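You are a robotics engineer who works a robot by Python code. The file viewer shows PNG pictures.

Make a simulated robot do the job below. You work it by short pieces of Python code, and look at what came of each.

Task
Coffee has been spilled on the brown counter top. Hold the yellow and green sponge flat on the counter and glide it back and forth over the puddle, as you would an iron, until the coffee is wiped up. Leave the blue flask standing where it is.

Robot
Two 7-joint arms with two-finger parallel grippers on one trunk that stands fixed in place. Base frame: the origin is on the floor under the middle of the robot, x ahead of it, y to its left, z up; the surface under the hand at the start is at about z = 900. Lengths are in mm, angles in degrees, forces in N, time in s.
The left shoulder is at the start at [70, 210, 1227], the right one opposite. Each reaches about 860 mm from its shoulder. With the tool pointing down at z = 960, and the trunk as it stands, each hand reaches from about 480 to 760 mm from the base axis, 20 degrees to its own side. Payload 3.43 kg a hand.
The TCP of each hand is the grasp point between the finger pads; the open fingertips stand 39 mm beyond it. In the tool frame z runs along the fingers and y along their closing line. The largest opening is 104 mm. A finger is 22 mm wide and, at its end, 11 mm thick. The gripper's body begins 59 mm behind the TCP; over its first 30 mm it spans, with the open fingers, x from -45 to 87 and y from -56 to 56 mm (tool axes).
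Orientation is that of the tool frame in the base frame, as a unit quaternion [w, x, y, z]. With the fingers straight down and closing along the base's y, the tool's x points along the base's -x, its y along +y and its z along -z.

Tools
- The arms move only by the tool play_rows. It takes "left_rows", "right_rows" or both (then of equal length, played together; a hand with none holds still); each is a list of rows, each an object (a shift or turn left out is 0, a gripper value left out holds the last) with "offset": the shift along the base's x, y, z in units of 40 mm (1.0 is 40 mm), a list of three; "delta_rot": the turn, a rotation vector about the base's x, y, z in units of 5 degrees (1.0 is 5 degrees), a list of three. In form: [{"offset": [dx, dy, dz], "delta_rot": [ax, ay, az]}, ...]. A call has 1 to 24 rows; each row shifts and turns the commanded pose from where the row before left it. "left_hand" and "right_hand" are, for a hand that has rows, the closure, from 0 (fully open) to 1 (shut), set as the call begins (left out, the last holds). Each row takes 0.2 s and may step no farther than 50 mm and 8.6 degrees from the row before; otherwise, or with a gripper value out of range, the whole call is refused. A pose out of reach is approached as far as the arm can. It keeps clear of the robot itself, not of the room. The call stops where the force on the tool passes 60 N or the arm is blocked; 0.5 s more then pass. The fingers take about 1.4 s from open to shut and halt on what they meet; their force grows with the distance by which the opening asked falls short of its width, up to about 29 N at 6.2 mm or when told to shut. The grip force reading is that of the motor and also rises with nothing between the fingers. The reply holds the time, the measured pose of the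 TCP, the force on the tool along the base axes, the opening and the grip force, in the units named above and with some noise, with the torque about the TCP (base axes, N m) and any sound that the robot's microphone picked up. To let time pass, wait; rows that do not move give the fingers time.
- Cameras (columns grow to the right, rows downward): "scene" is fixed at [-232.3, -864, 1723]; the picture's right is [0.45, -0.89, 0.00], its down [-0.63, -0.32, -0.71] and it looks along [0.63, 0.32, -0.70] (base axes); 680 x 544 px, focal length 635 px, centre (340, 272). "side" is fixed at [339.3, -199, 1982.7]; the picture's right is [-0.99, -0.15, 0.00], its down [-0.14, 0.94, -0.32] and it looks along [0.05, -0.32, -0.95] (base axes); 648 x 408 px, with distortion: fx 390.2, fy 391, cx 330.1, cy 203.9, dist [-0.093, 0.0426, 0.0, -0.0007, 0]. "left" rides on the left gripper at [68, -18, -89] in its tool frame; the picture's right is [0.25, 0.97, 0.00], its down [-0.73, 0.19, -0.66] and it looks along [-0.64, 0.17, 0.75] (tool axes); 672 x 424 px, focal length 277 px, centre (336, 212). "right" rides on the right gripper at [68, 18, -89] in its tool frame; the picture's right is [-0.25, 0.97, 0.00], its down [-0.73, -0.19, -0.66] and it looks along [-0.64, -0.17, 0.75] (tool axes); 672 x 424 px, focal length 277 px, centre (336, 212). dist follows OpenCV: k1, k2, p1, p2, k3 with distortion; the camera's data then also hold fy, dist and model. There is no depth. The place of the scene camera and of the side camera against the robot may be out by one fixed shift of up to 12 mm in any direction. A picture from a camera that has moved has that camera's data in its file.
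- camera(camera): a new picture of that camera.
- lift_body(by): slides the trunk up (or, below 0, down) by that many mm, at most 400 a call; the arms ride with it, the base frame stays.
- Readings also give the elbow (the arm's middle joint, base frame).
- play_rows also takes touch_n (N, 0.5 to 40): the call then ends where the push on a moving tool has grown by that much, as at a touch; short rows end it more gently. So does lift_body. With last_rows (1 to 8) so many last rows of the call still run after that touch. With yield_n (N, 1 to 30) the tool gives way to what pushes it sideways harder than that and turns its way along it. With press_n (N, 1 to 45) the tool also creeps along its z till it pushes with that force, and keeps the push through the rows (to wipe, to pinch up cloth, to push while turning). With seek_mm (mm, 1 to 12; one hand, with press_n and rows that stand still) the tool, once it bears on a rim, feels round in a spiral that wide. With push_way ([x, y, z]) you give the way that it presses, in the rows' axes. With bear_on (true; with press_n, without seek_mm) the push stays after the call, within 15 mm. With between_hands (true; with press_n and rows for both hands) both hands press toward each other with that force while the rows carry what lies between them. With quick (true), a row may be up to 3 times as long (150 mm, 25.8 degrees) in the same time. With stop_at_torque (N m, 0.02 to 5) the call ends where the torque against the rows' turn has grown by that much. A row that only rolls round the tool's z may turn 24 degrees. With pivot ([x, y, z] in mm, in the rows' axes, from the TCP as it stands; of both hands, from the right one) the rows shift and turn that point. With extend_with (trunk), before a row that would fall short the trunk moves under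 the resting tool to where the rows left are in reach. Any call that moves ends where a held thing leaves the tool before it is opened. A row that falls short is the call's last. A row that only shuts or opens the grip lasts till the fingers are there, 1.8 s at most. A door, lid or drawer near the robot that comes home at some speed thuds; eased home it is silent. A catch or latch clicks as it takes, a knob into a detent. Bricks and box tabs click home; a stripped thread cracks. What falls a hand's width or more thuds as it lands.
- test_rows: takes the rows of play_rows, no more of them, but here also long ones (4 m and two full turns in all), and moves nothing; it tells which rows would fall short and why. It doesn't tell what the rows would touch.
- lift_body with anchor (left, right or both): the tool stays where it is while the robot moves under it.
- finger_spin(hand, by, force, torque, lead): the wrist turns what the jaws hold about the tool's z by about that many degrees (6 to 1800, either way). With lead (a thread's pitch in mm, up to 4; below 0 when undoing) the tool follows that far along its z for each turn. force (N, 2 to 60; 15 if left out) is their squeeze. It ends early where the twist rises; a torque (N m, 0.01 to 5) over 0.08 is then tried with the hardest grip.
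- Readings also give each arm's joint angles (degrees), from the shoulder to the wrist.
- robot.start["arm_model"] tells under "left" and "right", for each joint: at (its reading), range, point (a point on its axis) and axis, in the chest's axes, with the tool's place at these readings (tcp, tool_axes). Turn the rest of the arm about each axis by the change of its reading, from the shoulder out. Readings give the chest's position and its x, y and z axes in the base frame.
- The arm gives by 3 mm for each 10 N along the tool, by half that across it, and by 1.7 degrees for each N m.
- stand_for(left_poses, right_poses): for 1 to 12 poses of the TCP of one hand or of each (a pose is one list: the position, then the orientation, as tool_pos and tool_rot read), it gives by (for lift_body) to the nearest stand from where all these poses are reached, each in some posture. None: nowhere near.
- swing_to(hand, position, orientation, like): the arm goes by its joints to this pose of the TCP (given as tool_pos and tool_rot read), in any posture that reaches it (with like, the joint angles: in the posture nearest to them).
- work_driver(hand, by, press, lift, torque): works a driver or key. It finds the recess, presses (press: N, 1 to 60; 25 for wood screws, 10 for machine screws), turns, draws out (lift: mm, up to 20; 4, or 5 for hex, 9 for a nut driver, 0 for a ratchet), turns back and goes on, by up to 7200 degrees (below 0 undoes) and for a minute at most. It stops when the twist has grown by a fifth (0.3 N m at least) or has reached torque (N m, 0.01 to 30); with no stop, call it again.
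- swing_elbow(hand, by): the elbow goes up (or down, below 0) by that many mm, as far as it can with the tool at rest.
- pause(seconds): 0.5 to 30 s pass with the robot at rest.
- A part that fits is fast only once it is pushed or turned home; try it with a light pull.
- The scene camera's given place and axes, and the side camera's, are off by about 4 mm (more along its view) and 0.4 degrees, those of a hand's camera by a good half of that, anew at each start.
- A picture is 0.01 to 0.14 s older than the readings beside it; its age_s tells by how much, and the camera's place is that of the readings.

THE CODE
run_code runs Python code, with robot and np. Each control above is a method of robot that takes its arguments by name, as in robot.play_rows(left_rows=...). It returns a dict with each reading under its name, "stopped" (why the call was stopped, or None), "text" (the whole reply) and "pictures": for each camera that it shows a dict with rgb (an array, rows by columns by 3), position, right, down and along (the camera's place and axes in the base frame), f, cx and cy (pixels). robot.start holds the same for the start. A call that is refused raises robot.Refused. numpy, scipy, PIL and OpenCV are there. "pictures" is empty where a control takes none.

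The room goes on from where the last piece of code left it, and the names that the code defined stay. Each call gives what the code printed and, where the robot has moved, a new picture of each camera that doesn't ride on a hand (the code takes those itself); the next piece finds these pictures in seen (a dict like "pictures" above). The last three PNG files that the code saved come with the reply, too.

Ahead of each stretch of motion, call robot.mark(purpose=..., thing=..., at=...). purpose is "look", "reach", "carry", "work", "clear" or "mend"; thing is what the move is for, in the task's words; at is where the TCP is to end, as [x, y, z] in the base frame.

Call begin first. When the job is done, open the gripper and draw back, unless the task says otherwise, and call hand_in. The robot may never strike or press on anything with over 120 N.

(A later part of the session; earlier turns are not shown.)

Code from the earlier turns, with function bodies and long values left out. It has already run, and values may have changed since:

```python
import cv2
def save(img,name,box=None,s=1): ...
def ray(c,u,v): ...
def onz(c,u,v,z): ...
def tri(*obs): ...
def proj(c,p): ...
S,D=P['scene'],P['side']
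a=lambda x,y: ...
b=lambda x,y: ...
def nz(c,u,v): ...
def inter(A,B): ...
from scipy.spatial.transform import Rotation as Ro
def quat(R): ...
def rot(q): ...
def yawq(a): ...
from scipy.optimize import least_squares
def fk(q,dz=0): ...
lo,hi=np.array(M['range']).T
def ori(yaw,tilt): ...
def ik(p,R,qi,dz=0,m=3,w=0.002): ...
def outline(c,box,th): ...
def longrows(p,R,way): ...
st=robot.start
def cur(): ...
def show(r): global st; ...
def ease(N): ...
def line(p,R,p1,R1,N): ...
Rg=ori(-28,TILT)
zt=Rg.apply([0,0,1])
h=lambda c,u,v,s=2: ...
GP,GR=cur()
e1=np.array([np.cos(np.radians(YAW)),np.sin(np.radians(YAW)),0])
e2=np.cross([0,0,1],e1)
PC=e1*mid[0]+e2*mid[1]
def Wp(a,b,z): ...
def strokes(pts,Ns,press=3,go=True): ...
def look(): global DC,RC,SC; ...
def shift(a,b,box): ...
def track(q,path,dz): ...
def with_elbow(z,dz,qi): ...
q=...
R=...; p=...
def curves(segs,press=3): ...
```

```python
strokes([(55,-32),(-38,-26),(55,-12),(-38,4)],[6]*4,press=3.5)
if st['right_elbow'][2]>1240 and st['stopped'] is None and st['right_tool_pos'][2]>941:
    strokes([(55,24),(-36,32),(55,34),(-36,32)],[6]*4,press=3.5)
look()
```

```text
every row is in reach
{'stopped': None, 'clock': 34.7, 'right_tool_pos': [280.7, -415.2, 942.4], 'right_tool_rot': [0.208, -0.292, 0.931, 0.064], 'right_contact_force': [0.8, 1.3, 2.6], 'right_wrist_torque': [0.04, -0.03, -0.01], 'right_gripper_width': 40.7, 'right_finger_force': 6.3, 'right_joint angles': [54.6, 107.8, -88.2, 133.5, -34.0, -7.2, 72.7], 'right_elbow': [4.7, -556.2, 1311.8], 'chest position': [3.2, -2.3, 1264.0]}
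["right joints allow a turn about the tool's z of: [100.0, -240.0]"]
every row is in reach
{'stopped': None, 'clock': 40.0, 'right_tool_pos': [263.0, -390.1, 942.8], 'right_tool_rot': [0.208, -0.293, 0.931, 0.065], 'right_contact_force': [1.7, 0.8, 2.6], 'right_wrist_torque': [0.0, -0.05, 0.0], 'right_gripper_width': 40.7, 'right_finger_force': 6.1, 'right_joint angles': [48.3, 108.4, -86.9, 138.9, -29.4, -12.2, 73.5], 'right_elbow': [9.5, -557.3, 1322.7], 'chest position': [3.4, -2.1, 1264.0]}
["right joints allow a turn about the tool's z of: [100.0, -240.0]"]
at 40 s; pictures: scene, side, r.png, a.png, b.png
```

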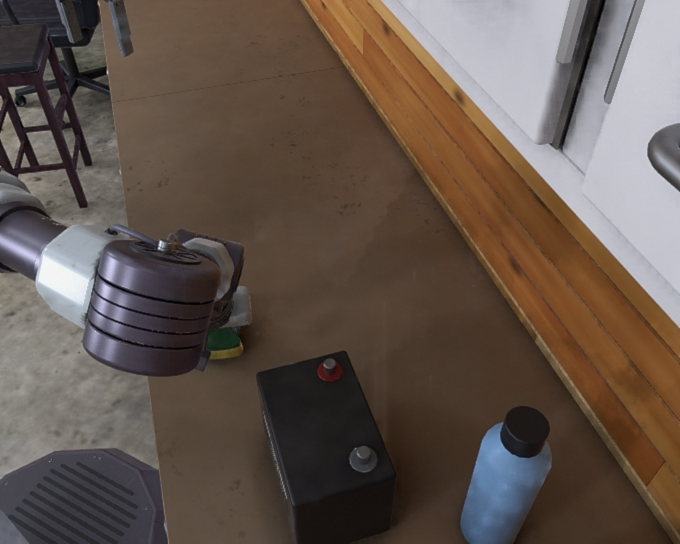

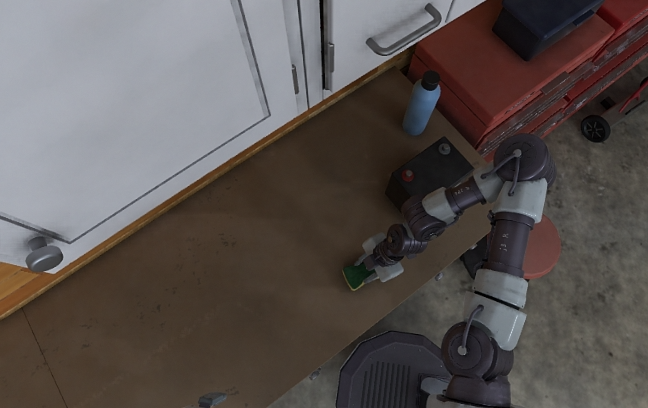

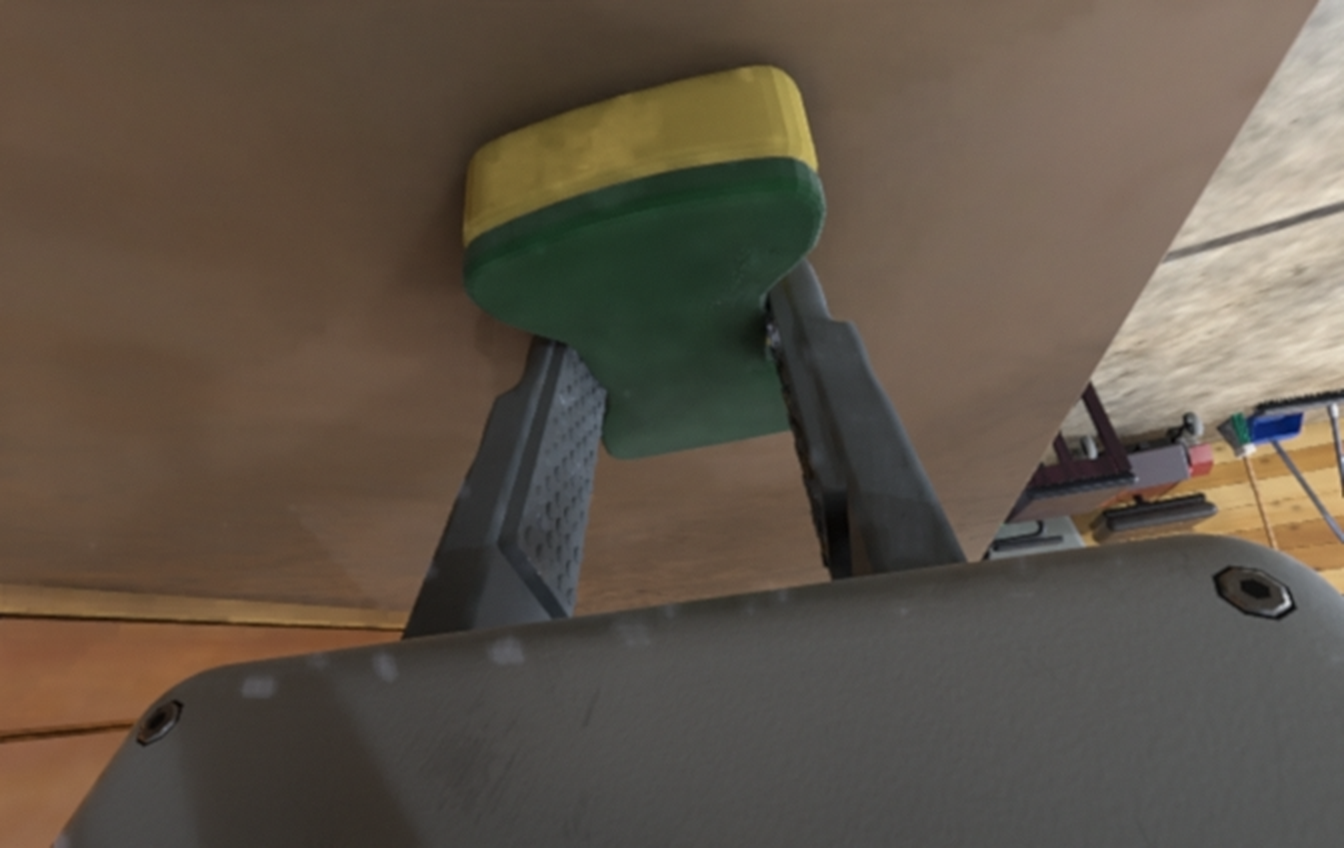

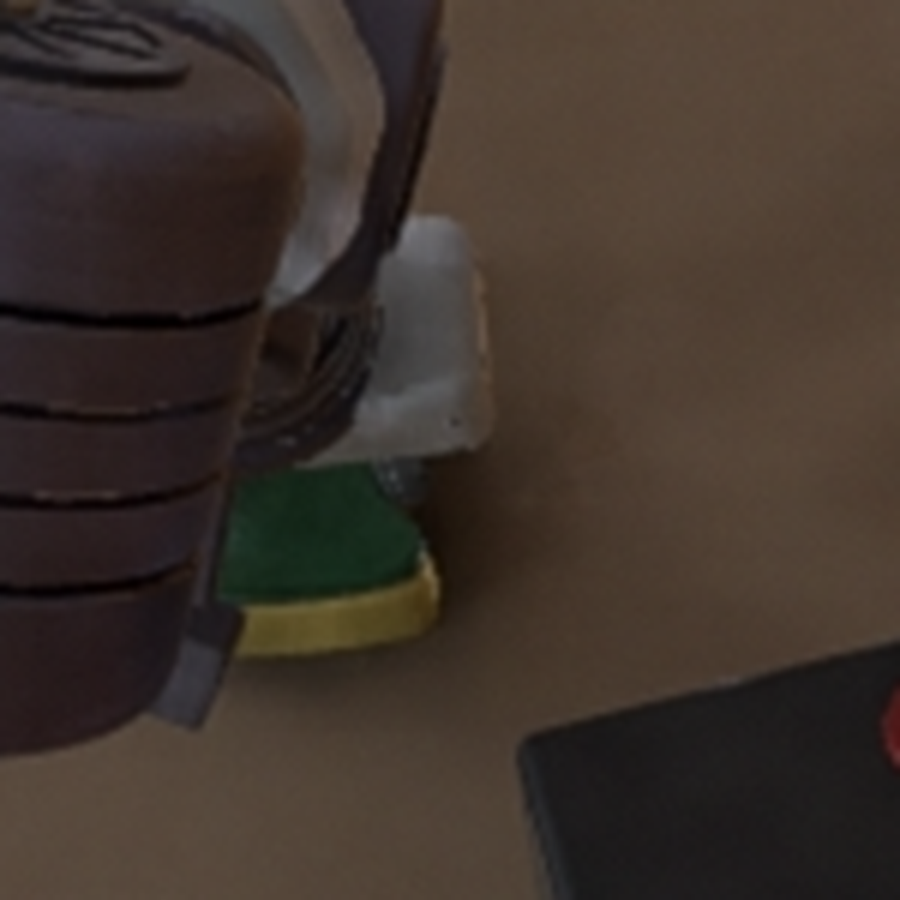

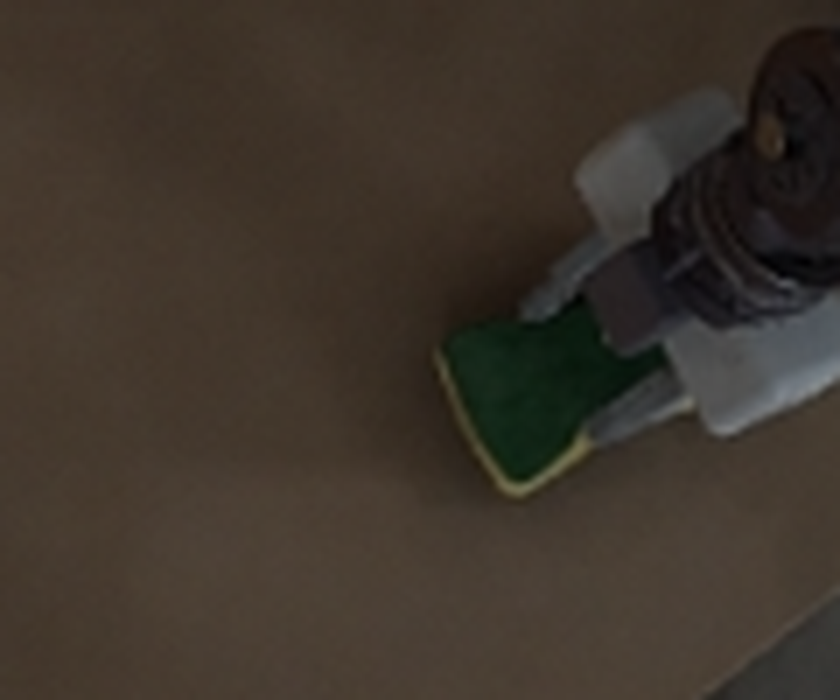

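```python
def avg(cam,N=8):
    ims=[robot.camera(camera=cam)['pictures'][cam] for _ in range(N)]
    c=dict(ims[0]);c['rgb']=np.mean([i['rgb'].astype(float) for i in ims],0);return c
def top(c,half=110,s=2):
    a,b_=np.meshgrid(np.arange(-half,half,1/s),-np.arange(-half,half,1/s))
    X=PC+a[...,None]*e1+b_[...,None]*e2+[0,0,900];q=X.reshape(-1,3)-c['position']
    Xc=np.c_[q@c['right'],q@c['down'],q@c['along']];bad=Xc[:,2]<1
    K=np.array([[c['f'],0,c['cx']],[0,c.get('fy',c['f']),c['cy']],[0,0,1.]])
    uv=cv2.projectPoints(Xc,np.zeros(3),np.zeros(3),K,np.array(c.get('dist',np.zeros(5)),float))[0][:,0];uv[bad]=-10
    uv=uv.reshape(*a.shape,2).astype(np.float32)
    return cv2.remap(c['rgb'].astype(np.float32),uv[...,0],uv[...,1],cv2.INTER_CUBIC)
def film(cams=('side','scene','right')):
    cols=[]
    for cam in cams:
        T=top(avg(cam));g=cv2.GaussianBlur(T,(0,0),2);r=np.log((np.maximum(g[...,0],0)+1)/(np.maximum(g[...,2],0)+1))
        m=np.median(r[(r>.2)&(r<.7)]);e=np.clip(128-(r-m)*700,0,255)
        cols.append(np.vstack([np.clip(T*2,0,255),np.dstack([e]*3)]))
    save(np.hstack(cols),'f.png')
film()
```

```text
at 40 s; pictures: f.png
```

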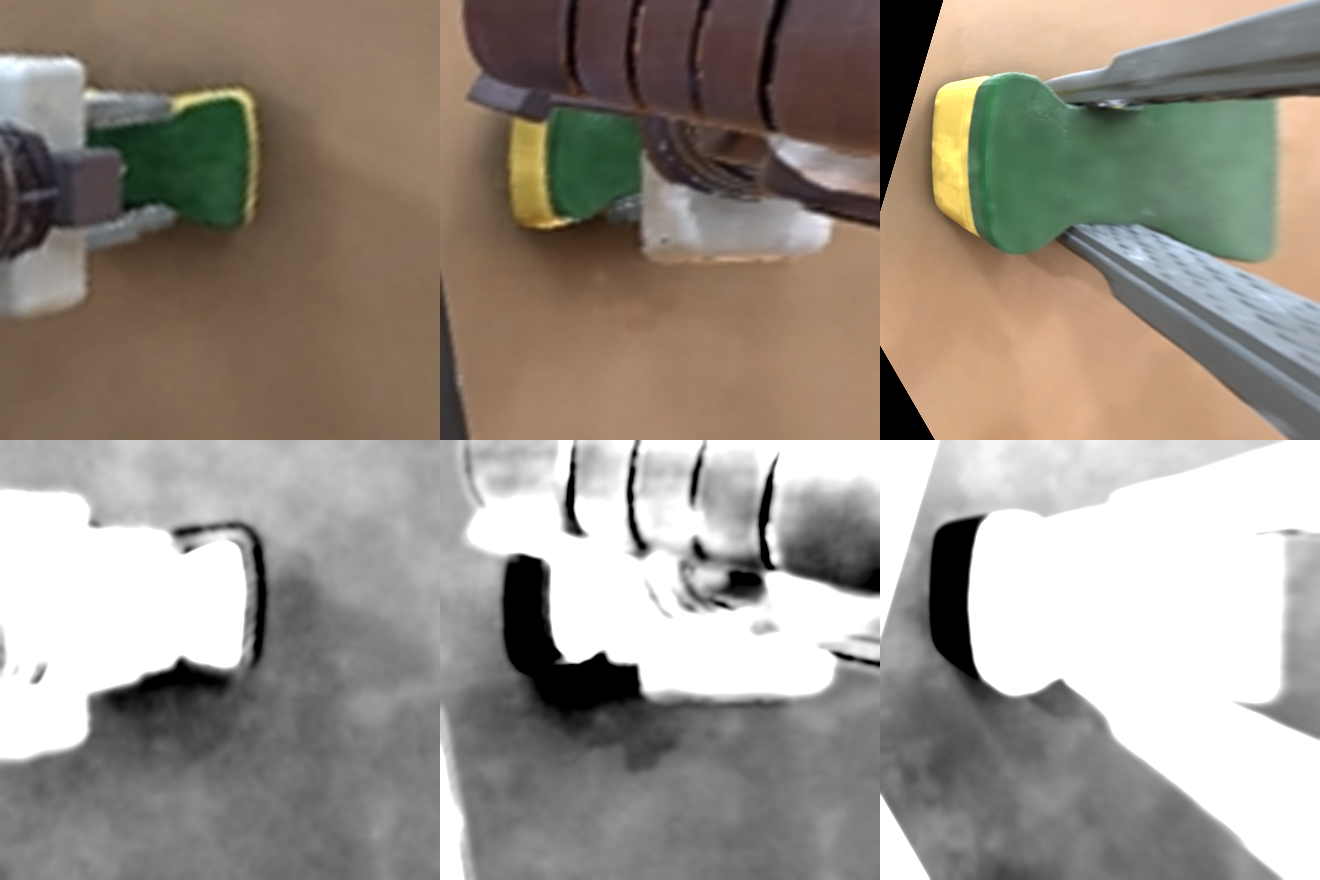

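```python
strokes([(58,24),(-42,8),(55,-6),(-40,-22)],[6]*4,press=3.5)
if st['right_elbow'][2]>1240 and st['stopped'] is None and st['right_tool_pos'][2]>941:
    strokes([(42,-36),(-34,-36)],[6]*2,press=3.5)
look();film()
```

```text
every row is in reach
{'stopped': None, 'clock': 45.3, 'right_tool_pos': [291.5, -437.2, 943.1], 'right_tool_rot': [0.208, -0.293, 0.931, 0.066], 'right_contact_force': [1.1, 1.6, 3.4], 'right_wrist_torque': [0.05, -0.02, 0.0], 'right_gripper_width': 40.7, 'right_finger_force': 6.8, 'right_joint angles': [44.2, 107.8, -80.0, 128.8, -30.5, -2.6, 71.3], 'right_elbow': [19.9, -557.6, 1324.2], 'chest position': [3.4, -2.3, 1264.0]}
["right joints allow a turn about the tool's z of: [100.0, -240.0]"]
every row is in reach
{'stopped': None, 'clock': 48.2, 'right_tool_pos': [304.6, -444.8, 943.5], 'right_tool_rot': [0.209, -0.293, 0.931, 0.065], 'right_contact_force': [1.5, 2.2, 3.6], 'right_wrist_torque': [0.02, -0.06, 0.01], 'right_gripper_width': 40.7, 'right_finger_force': 6.1, 'right_joint angles': [42.6, 106.4, -76.9, 126.2, -31.6, -1.2, 71.8], 'right_elbow': [30.6, -556.4, 1321.9], 'chest position': [3.5, -2.4, 1264.0]}
["right joints allow a turn about the tool's z of: [100.0, -240.0]"]
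at 48 s; pictures: scene, side, a.png, b.png, f.png
```

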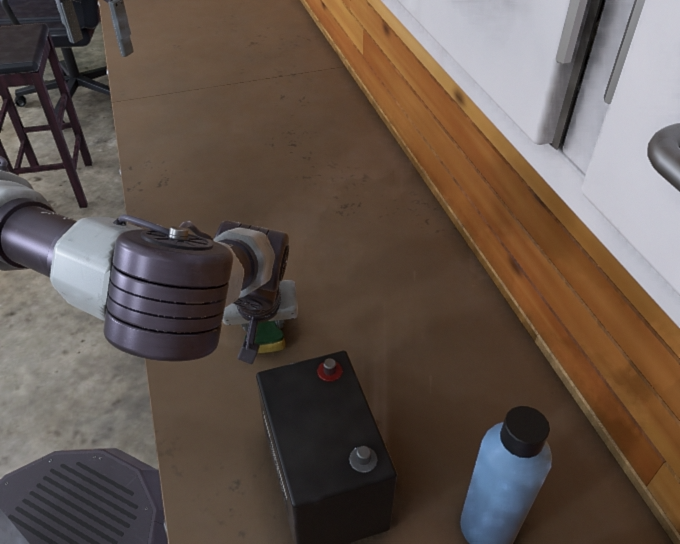

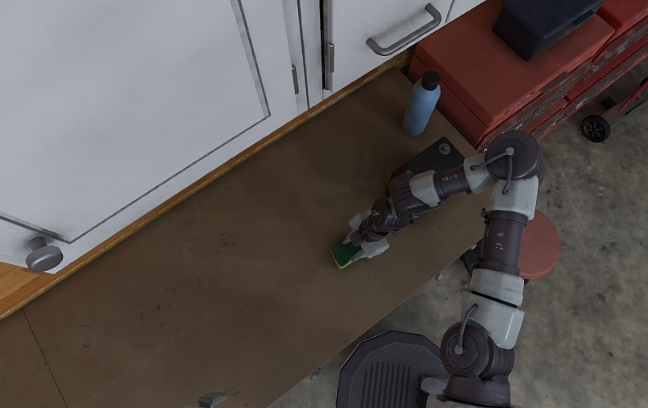

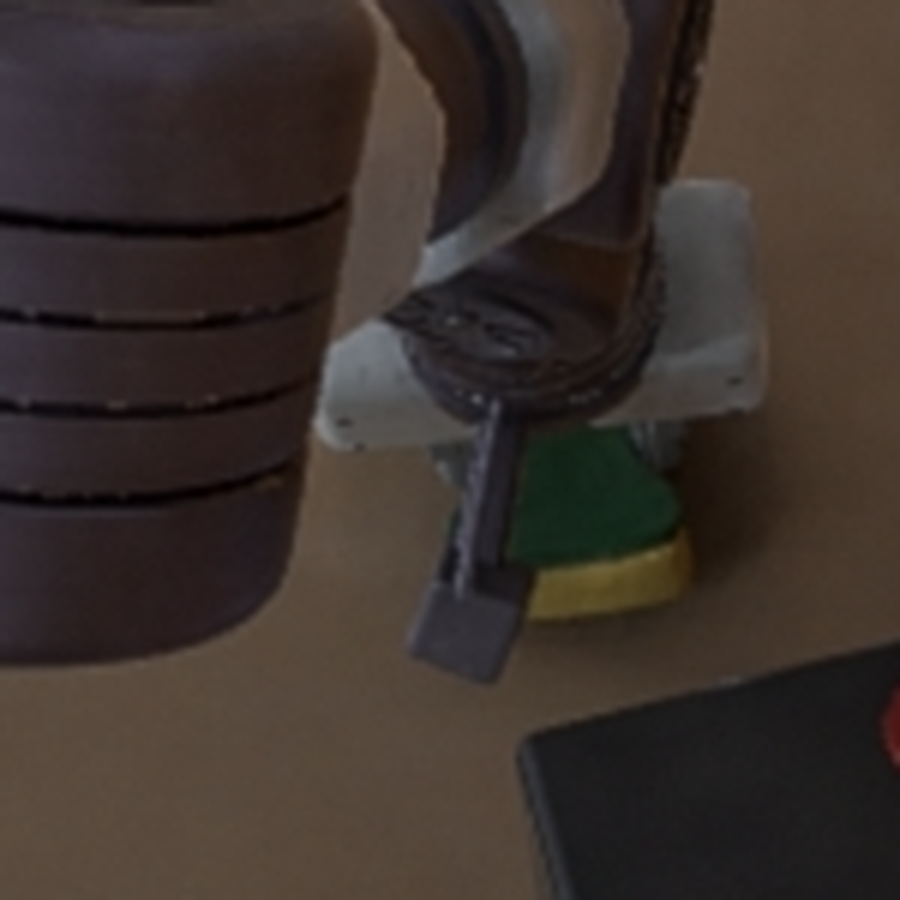

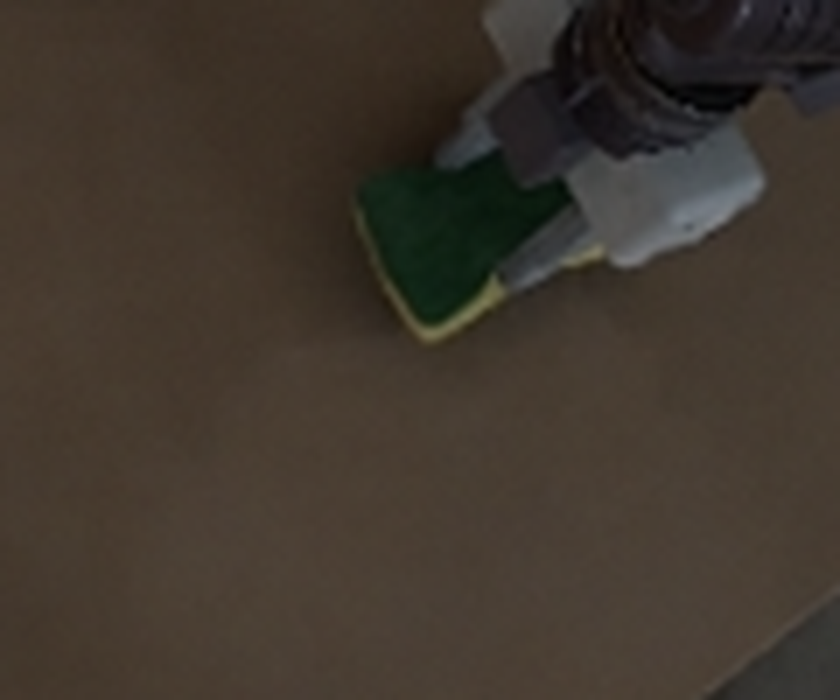

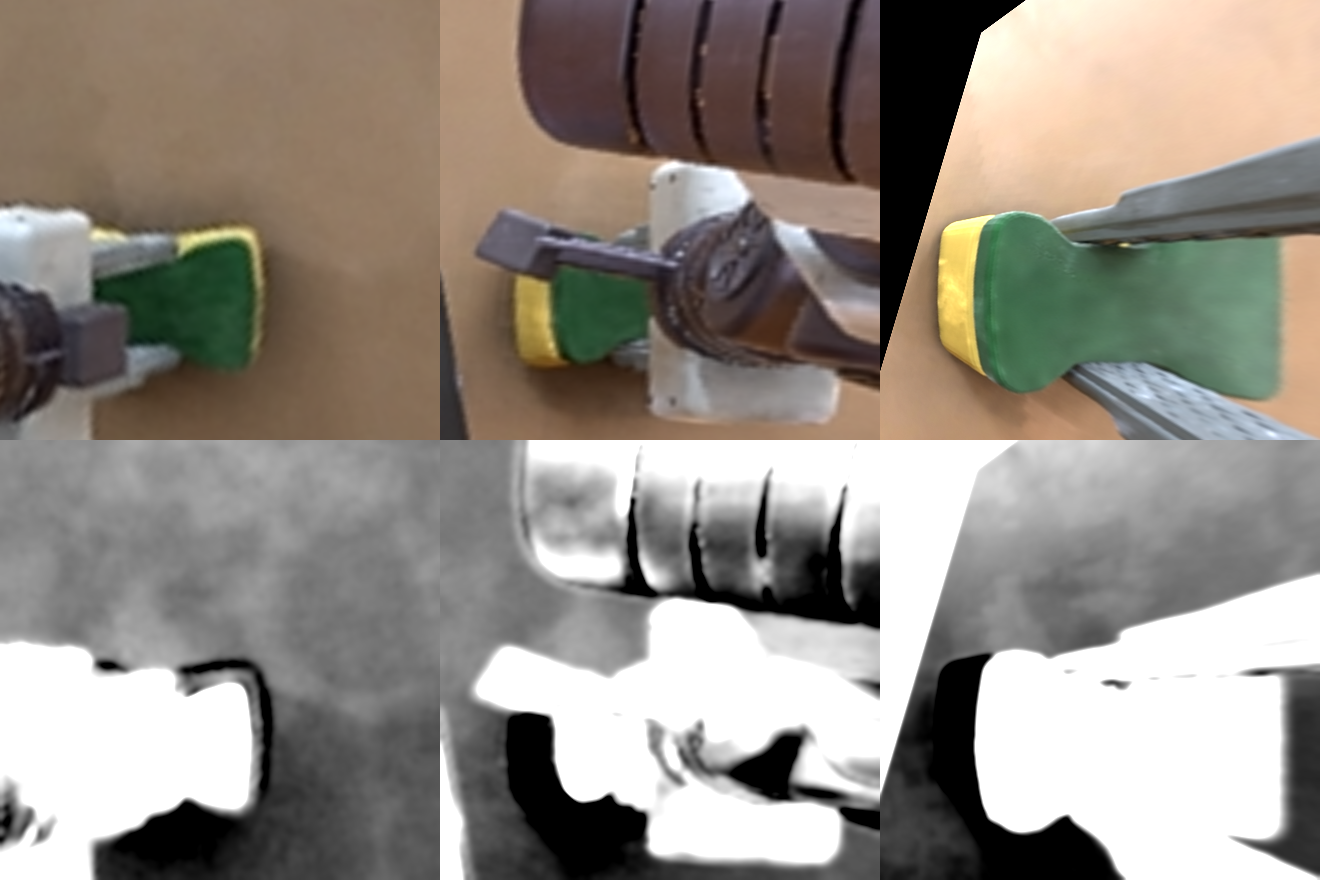

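```python
def back_way(p,R,N=13):
    T=np.array([GP[0]-1,GP[1]+.5,962.]);c1=p+[35,0,90];c2=T+[-55,25,70];rv=(Rg*R.inv()).as_rotvec()
    return [((1-s)**3*p+3*s*(1-s)**2*c1+3*s*s*(1-s)*c2+s**3*T,Ro.from_rotvec(rv*(3*s*s-2*s**3))*R) for s in np.arange(1,N+1)/N]
p,R=cur();E=Wp(45,-34,p[2])
way=line(p,R,E,R,6)+back_way(E,R)+[(np.array([GP[0]-1,GP[1]+.5,946.]),Rg)]
print(robot.test_rows(right_rows=longrows(p,R,way))['text'])
q=np.array(st['right_joint angles'])
for x,Rx in way:
    q,e=ik(x,Rx,q,38,m=.5,w=0.02);print(x.round(),q.round(),round(e,1),fk(q,38)[0][3].round())
```

```text
every row is in reach
[ 311. -440.  944.] [ 43. 105. -76. 125. -33.  -1.  73.] 0.0 [  33. -560. 1315.]
[ 322. -432.  944.] [ 43. 103. -74. 125. -36.  -3.  74.] 0.0 [  43. -562. 1306.]
[ 336. -421.  944.] [ 44. 100. -72. 125. -39.  -4.  77.] 0.0 [  54. -564. 1294.]
[ 350. -411.  944.] [ 45.  97. -70. 125. -42.  -6.  79.] 0.0 [  67. -565. 1282.]
[ 362. -403.  944.] [ 46.  94. -68. 125. -45.  -7.  81.] 0.0 [  78. -566. 1272.]
[ 368. -398.  944.] [ 46.  93. -67. 125. -46.  -7.  82.] 0.0 [  85. -565. 1266.]
[ 379. -400.  963.] [ 49.  92. -64. 125. -51.  -6.  85.] 0.0 [  88. -565. 1266.]
[ 396. -404.  979.] [ 52.  91. -61. 123. -56.  -5.  89.] 0.0 [  97. -565. 1262.]
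[ 417. -411.  991.] [ 55.  88. -59. 121. -62.  -6.  94.] 0.0 [ 111. -563. 1254.]
[ 442. -420. 1001.] [ 58.  84. -57. 117. -67.  -7.  99.] 0.0 [ 131. -560. 1245.]
[ 469. -430. 1008.] [ 61.  80. -57. 112. -71. -10. 103.] 0.0 [ 154. -555. 1236.]
[ 499. -442. 1012.] [ 64.  75. -57. 105. -75. -13. 108.] 0.0 [ 180. -546. 1228.]
[ 529. -454. 1013.] [ 66.  71. -57.  98. -78. -16. 111.] 0.0 [ 207. -536. 1222.]
[ 559. -466. 1011.] [ 69.  66. -58.  89. -79. -20. 113.] 0.0 [ 234. -522. 1218.]
[ 587. -478. 1006.] [ 71.  61. -60.  79. -79. -23. 114.] 0.0 [ 261. -507. 1216.]
[ 614. -490.  999.] [ 73.  56. -61.  69. -77. -25. 113.] 0.0 [ 285. -489. 1215.]
[ 638. -500.  989.] [ 75.  51. -63.  58. -74. -26. 110.] 0.0 [ 308. -470. 1215.]
[ 659. -509.  977.] [ 77.  47. -65.  46. -69. -26. 106.] 0.0 [ 329. -449. 1215.]
[ 674. -516.  962.] [ 77.  42. -67.  35. -65. -23. 100.] 0.0 [ 348. -427. 1215.]
[ 674. -516.  946.] [ 76.  42. -67.  34. -63. -23.  99.] 0.0 [ 349. -424. 1207.]
at 48 s; pictures: scene, side
```

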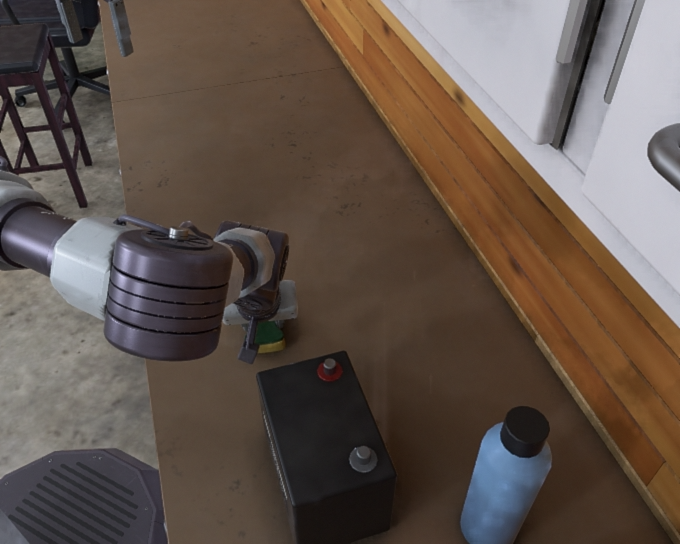

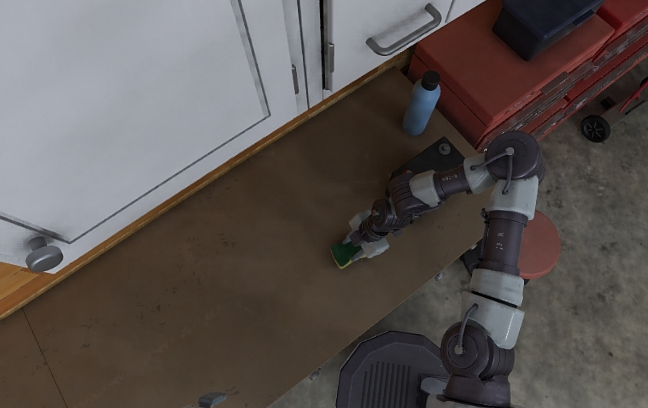

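```python
strokes([(45,-34)],[6],press=3.5)
if st['right_elbow'][2]>1235 and st['stopped'] is None:
    p,R=cur();rows=longrows(p,R,back_way(p,R,14))
    tx=robot.test_rows(right_rows=rows)['text'];print(tx)
    if 'every row' in tx:
        robot.mark(purpose='carry',thing='yellow and green sponge',at=[674,-516,946])
        show(robot.play_rows(right_rows=rows))
look();film(('side','scene'));save(RC['rgb'],'r.png',s=1.5)
```

```text
every row is in reach
{'stopped': None, 'clock': 49.9, 'right_tool_pos': [367.6, -398.5, 943.2], 'right_tool_rot': [0.205, -0.292, 0.932, 0.064], 'right_contact_force': [-0.8, -0.6, 2.3], 'right_wrist_torque': [0.02, 0.02, 0.02], 'right_gripper_width': 40.7, 'right_finger_force': 5.8, 'right_joint angles': [45.3, 93.4, -66.1, 125.8, -46.5, -7.8, 82.5], 'right_elbow': [83.3, -567.0, 1267.3], 'chest position': [3.5, -2.7, 1264.0]}
["right joints allow a turn about the tool's z of: [90.0, -250.0]"]
every row is in reach
{'stopped': None, 'clock': 54.0, 'right_tool_pos': [675.5, -514.8, 961.5], 'right_tool_rot': [0.211, 0.233, 0.948, -0.053], 'right_contact_force': [-0.6, 0.5, -0.4], 'right_wrist_torque': [0.01, -0.03, 0.01], 'right_gripper_width': 40.7, 'right_finger_force': 5.8, 'right_joint angles': [78.9, 43.9, -72.9, 40.0, -64.8, -20.6, 105.1], 'right_elbow': [340.5, -434.6, 1217.8], 'chest position': [5.7, -3.3, 1264.3]}
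["right joints allow a turn about the tool's z of: [320.0, -320.0]"]
at 54 s; pictures: scene, side, b.png, f.png, r.png
```

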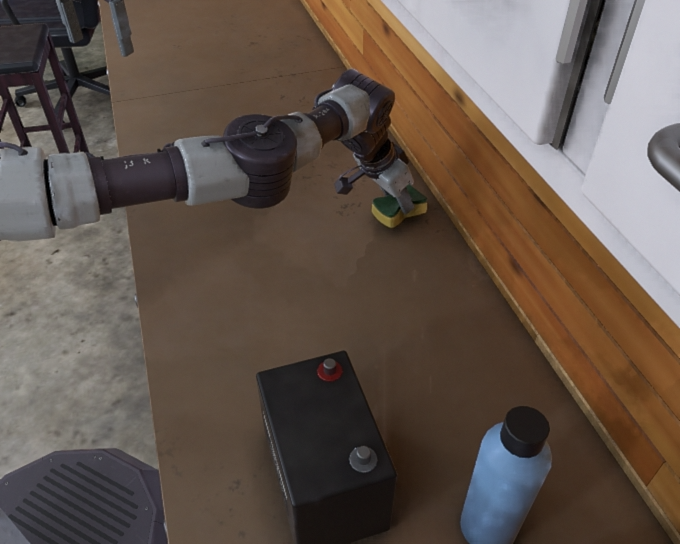

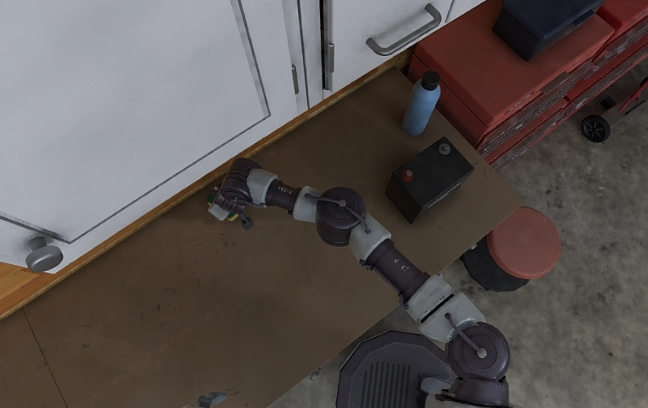

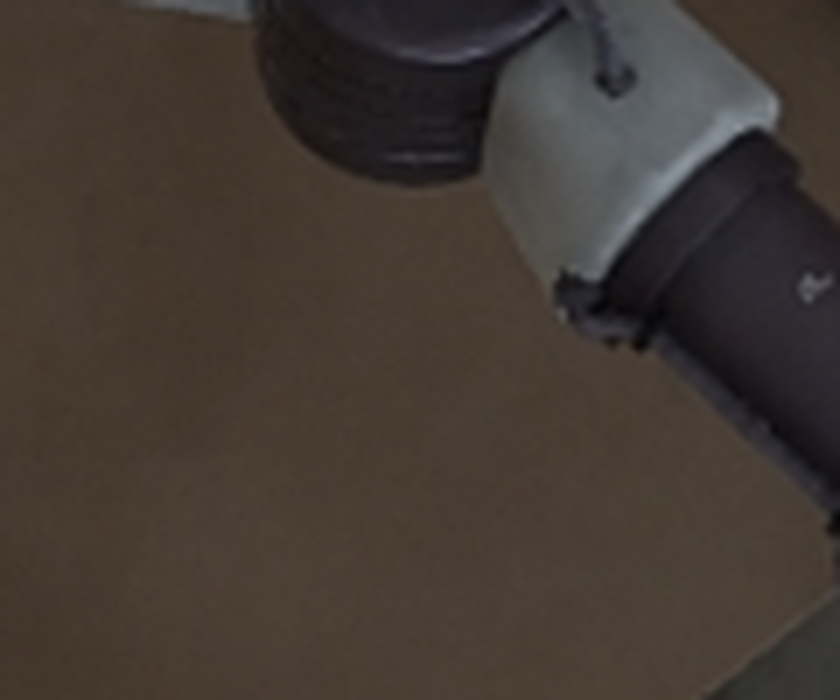

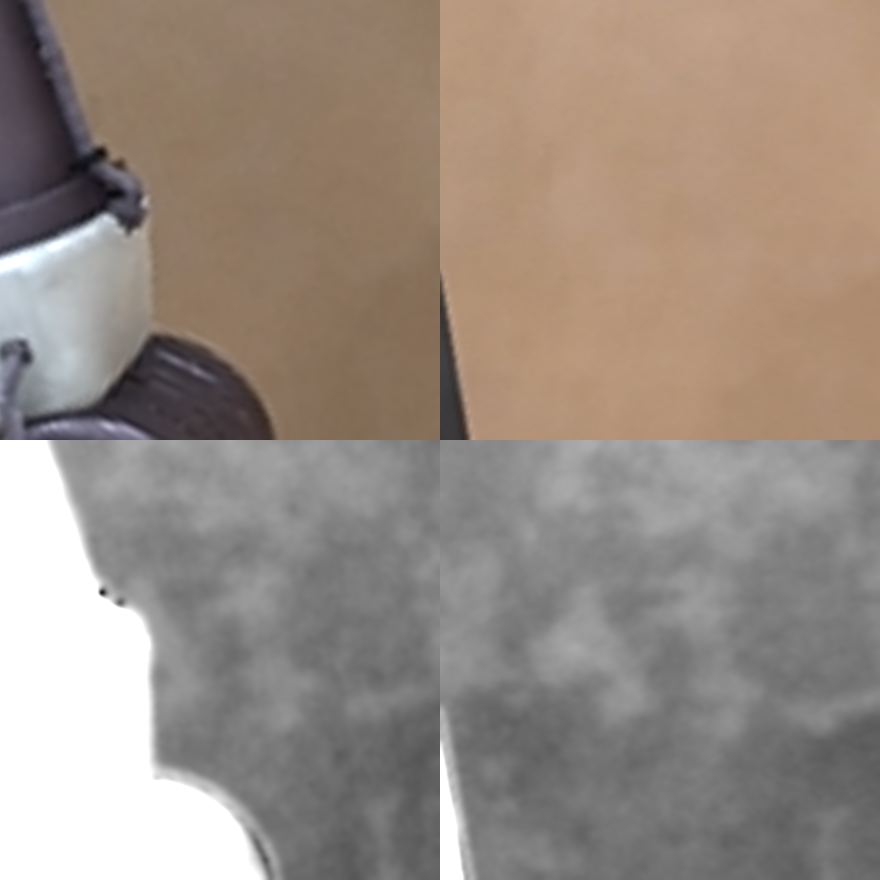

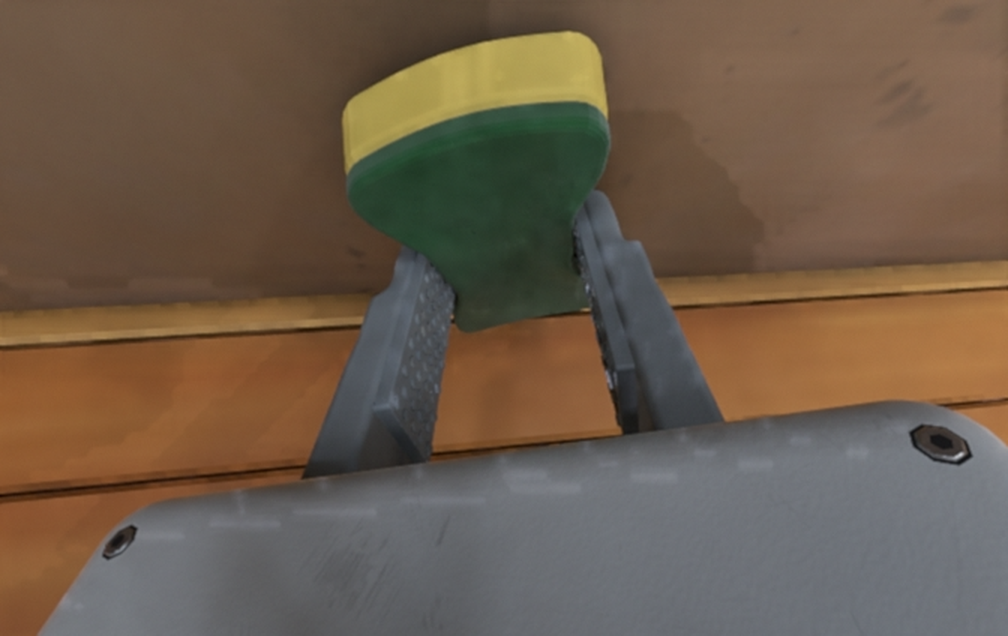

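```python
p,R=cur();T=np.array([675,-515.5,946.5])
robot.mark(purpose='carry',thing='yellow and green sponge',at=T.round().tolist())
show(robot.play_rows(right_rows=longrows(p,R,line(p,R,T,R,3))))
if st['stopped'] is None and st['right_tool_pos'][2]<950:
    B=T-zt*135+[-10,5,0]
    robot.mark(purpose='clear',thing='yellow and green sponge',at=B.round().tolist())
    show(robot.play_rows(right_rows=[{'offset':[0,0,0]}],right_hand=0))
    p,R=cur();rows=longrows(p,R,line(p,R,B,R,6));tx=robot.test_rows(right_rows=rows)['text'];print(tx)
    if 'every row' in tx and st['right_gripper_width']>90: show(robot.play_rows(right_rows=rows))
look()
print('battery',shift(S,SC,(300,340,364,404)),shift(S,SC,(330,430,410,510)),'flask',shift(S,SC,(470,396,570,496)),'sponge',shift(S,SC,(368,184,432,244)))
save(avg('scene')['rgb']*1.0,'a.png',(170,160,470,400),4)
```

```text
{'stopped': None, 'clock': 55.1, 'right_tool_pos': [674.7, -516.1, 946.0], 'right_tool_rot': [0.211, 0.232, 0.948, -0.052], 'right_contact_force': [-0.1, 0.7, 0.9], 'right_wrist_torque': [0.01, -0.01, 0.02], 'right_gripper_width': 40.7, 'right_finger_force': 5.9, 'right_joint angles': [77.3, 43.5, -73.0, 38.8, -62.7, -20.0, 104.1], 'right_elbow': [342.1, -436.8, 1213.5], 'chest position': [5.4, -2.8, 1264.3]}
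["right joints allow a turn about the tool's z of: [320.0, -320.0]"]
{'stopped': None, 'clock': 56.3, 'right_tool_pos': [675.1, -516.1, 944.6], 'right_tool_rot': [0.212, 0.234, 0.947, -0.053], 'right_contact_force': [0.3, 0.0, -1.0], 'right_mean force': [-0.35, 0.43, 0.69], 'right_wrist_torque': [0.01, -0.01, 0.03], 'right_gripper_width': 103.5, 'right_finger_force': 0.0, 'right_joint angles': [77.2, 43.4, -72.9, 39.0, -62.7, -20.4, 104.6], 'right_elbow': [343.1, -429.7, 1209.5], 'chest position': [5.7, -3.1, 1264.3]}
["right joints allow a turn about the tool's z of: [320.0, -320.0]"]
every row is in reach
{'stopped': None, 'clock': 58.0, 'right_tool_pos': [611.5, -482.0, 1070.6], 'right_tool_rot': [0.212, 0.234, 0.947, -0.053], 'right_contact_force': [-0.4, 0.1, -0.5], 'right_wrist_torque': [-0.05, 0.0, -0.01], 'right_gripper_width': 103.5, 'right_finger_force': 0.1, 'right_joint angles': [92.9, 56.1, -80.8, 73.9, -83.2, -19.7, 132.5], 'right_elbow': [291.2, -487.0, 1280.7], 'chest position': [5.4, -3.3, 1264.8]}
["right joints allow a turn about the tool's z of: [40.0, -320.0]"]
battery [-0.12 -0.01] [-0.07 -0.02] flask [-0.01  0.04] sponge [-0.94 -0.29]
at 58 s; pictures: scene, side, r.png, b.png, a.png
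```

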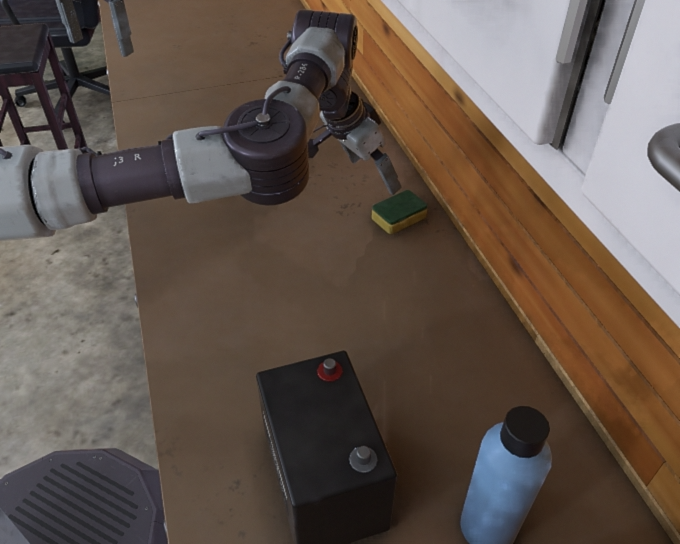

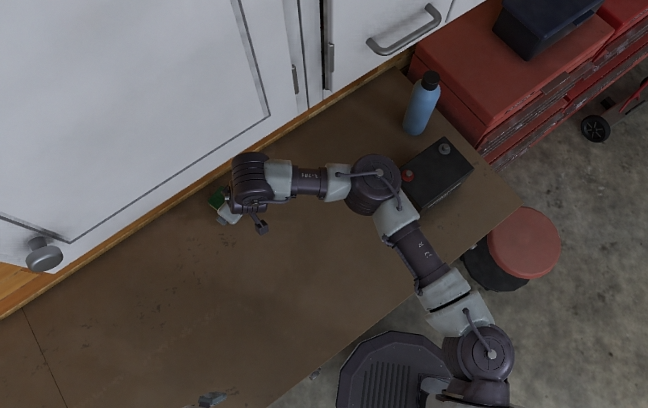

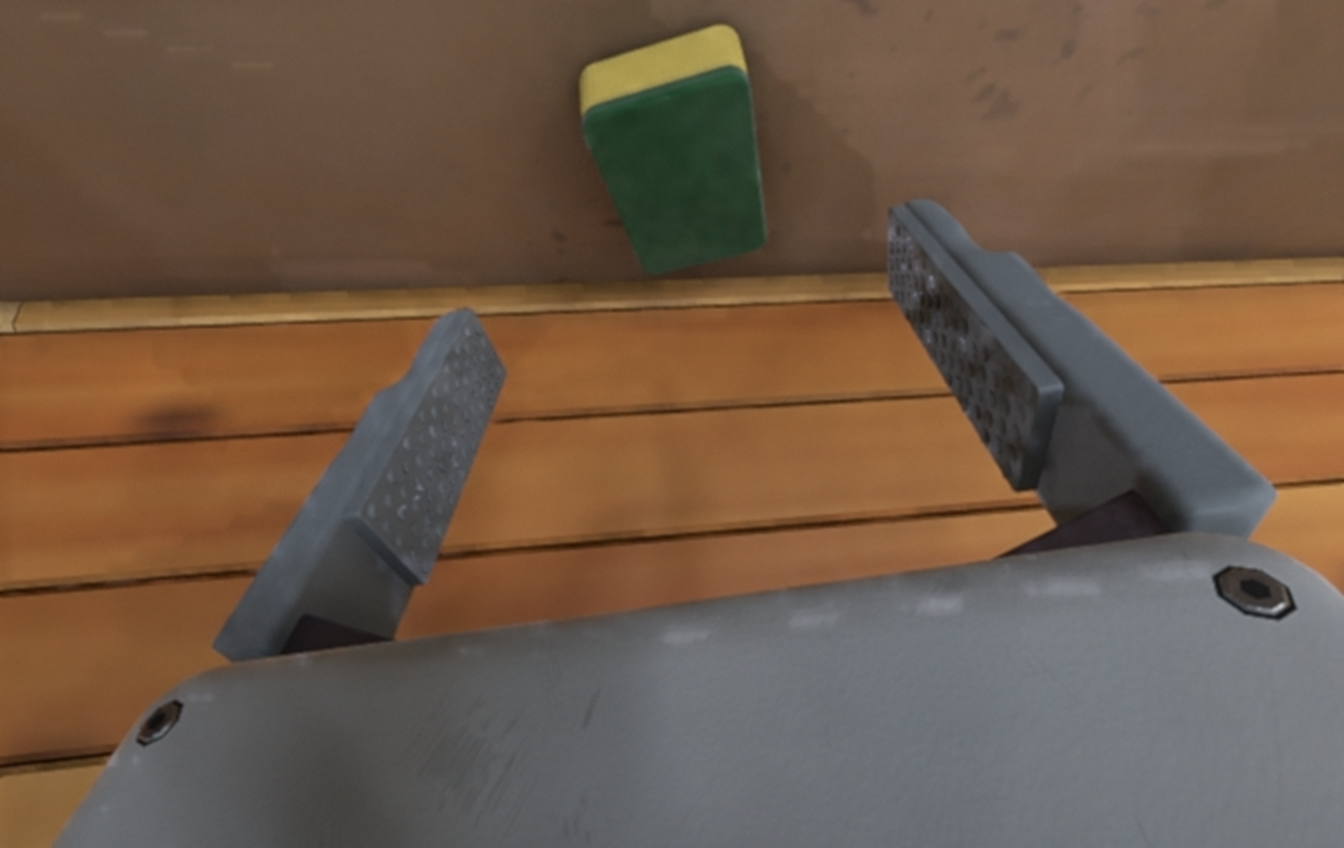

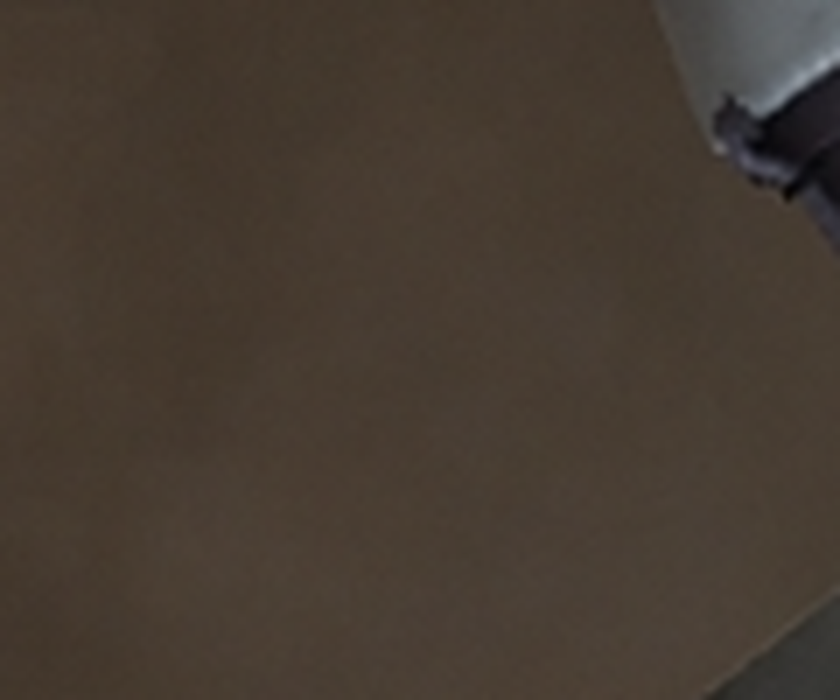

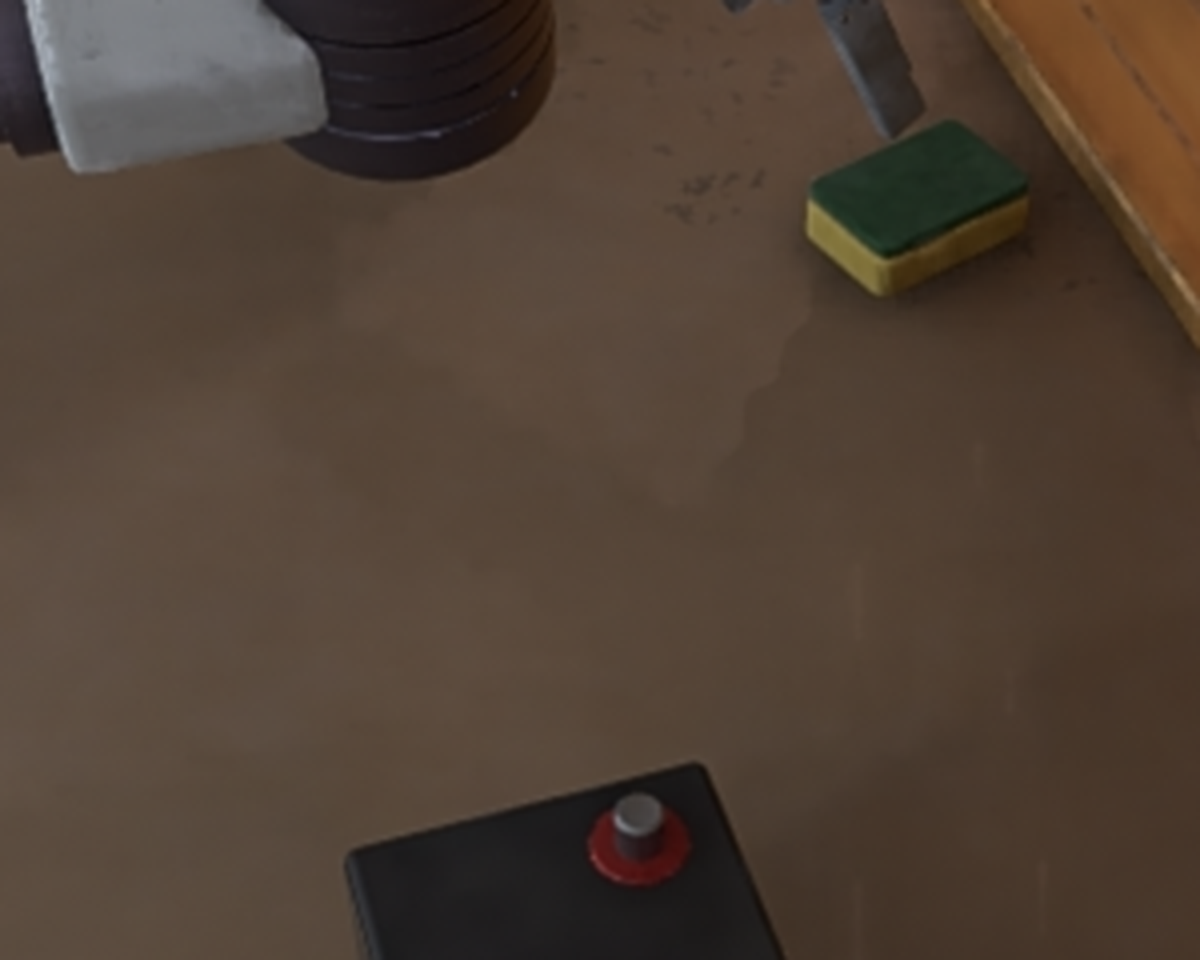

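Request:
hand_in()

```text
Handed in.
```

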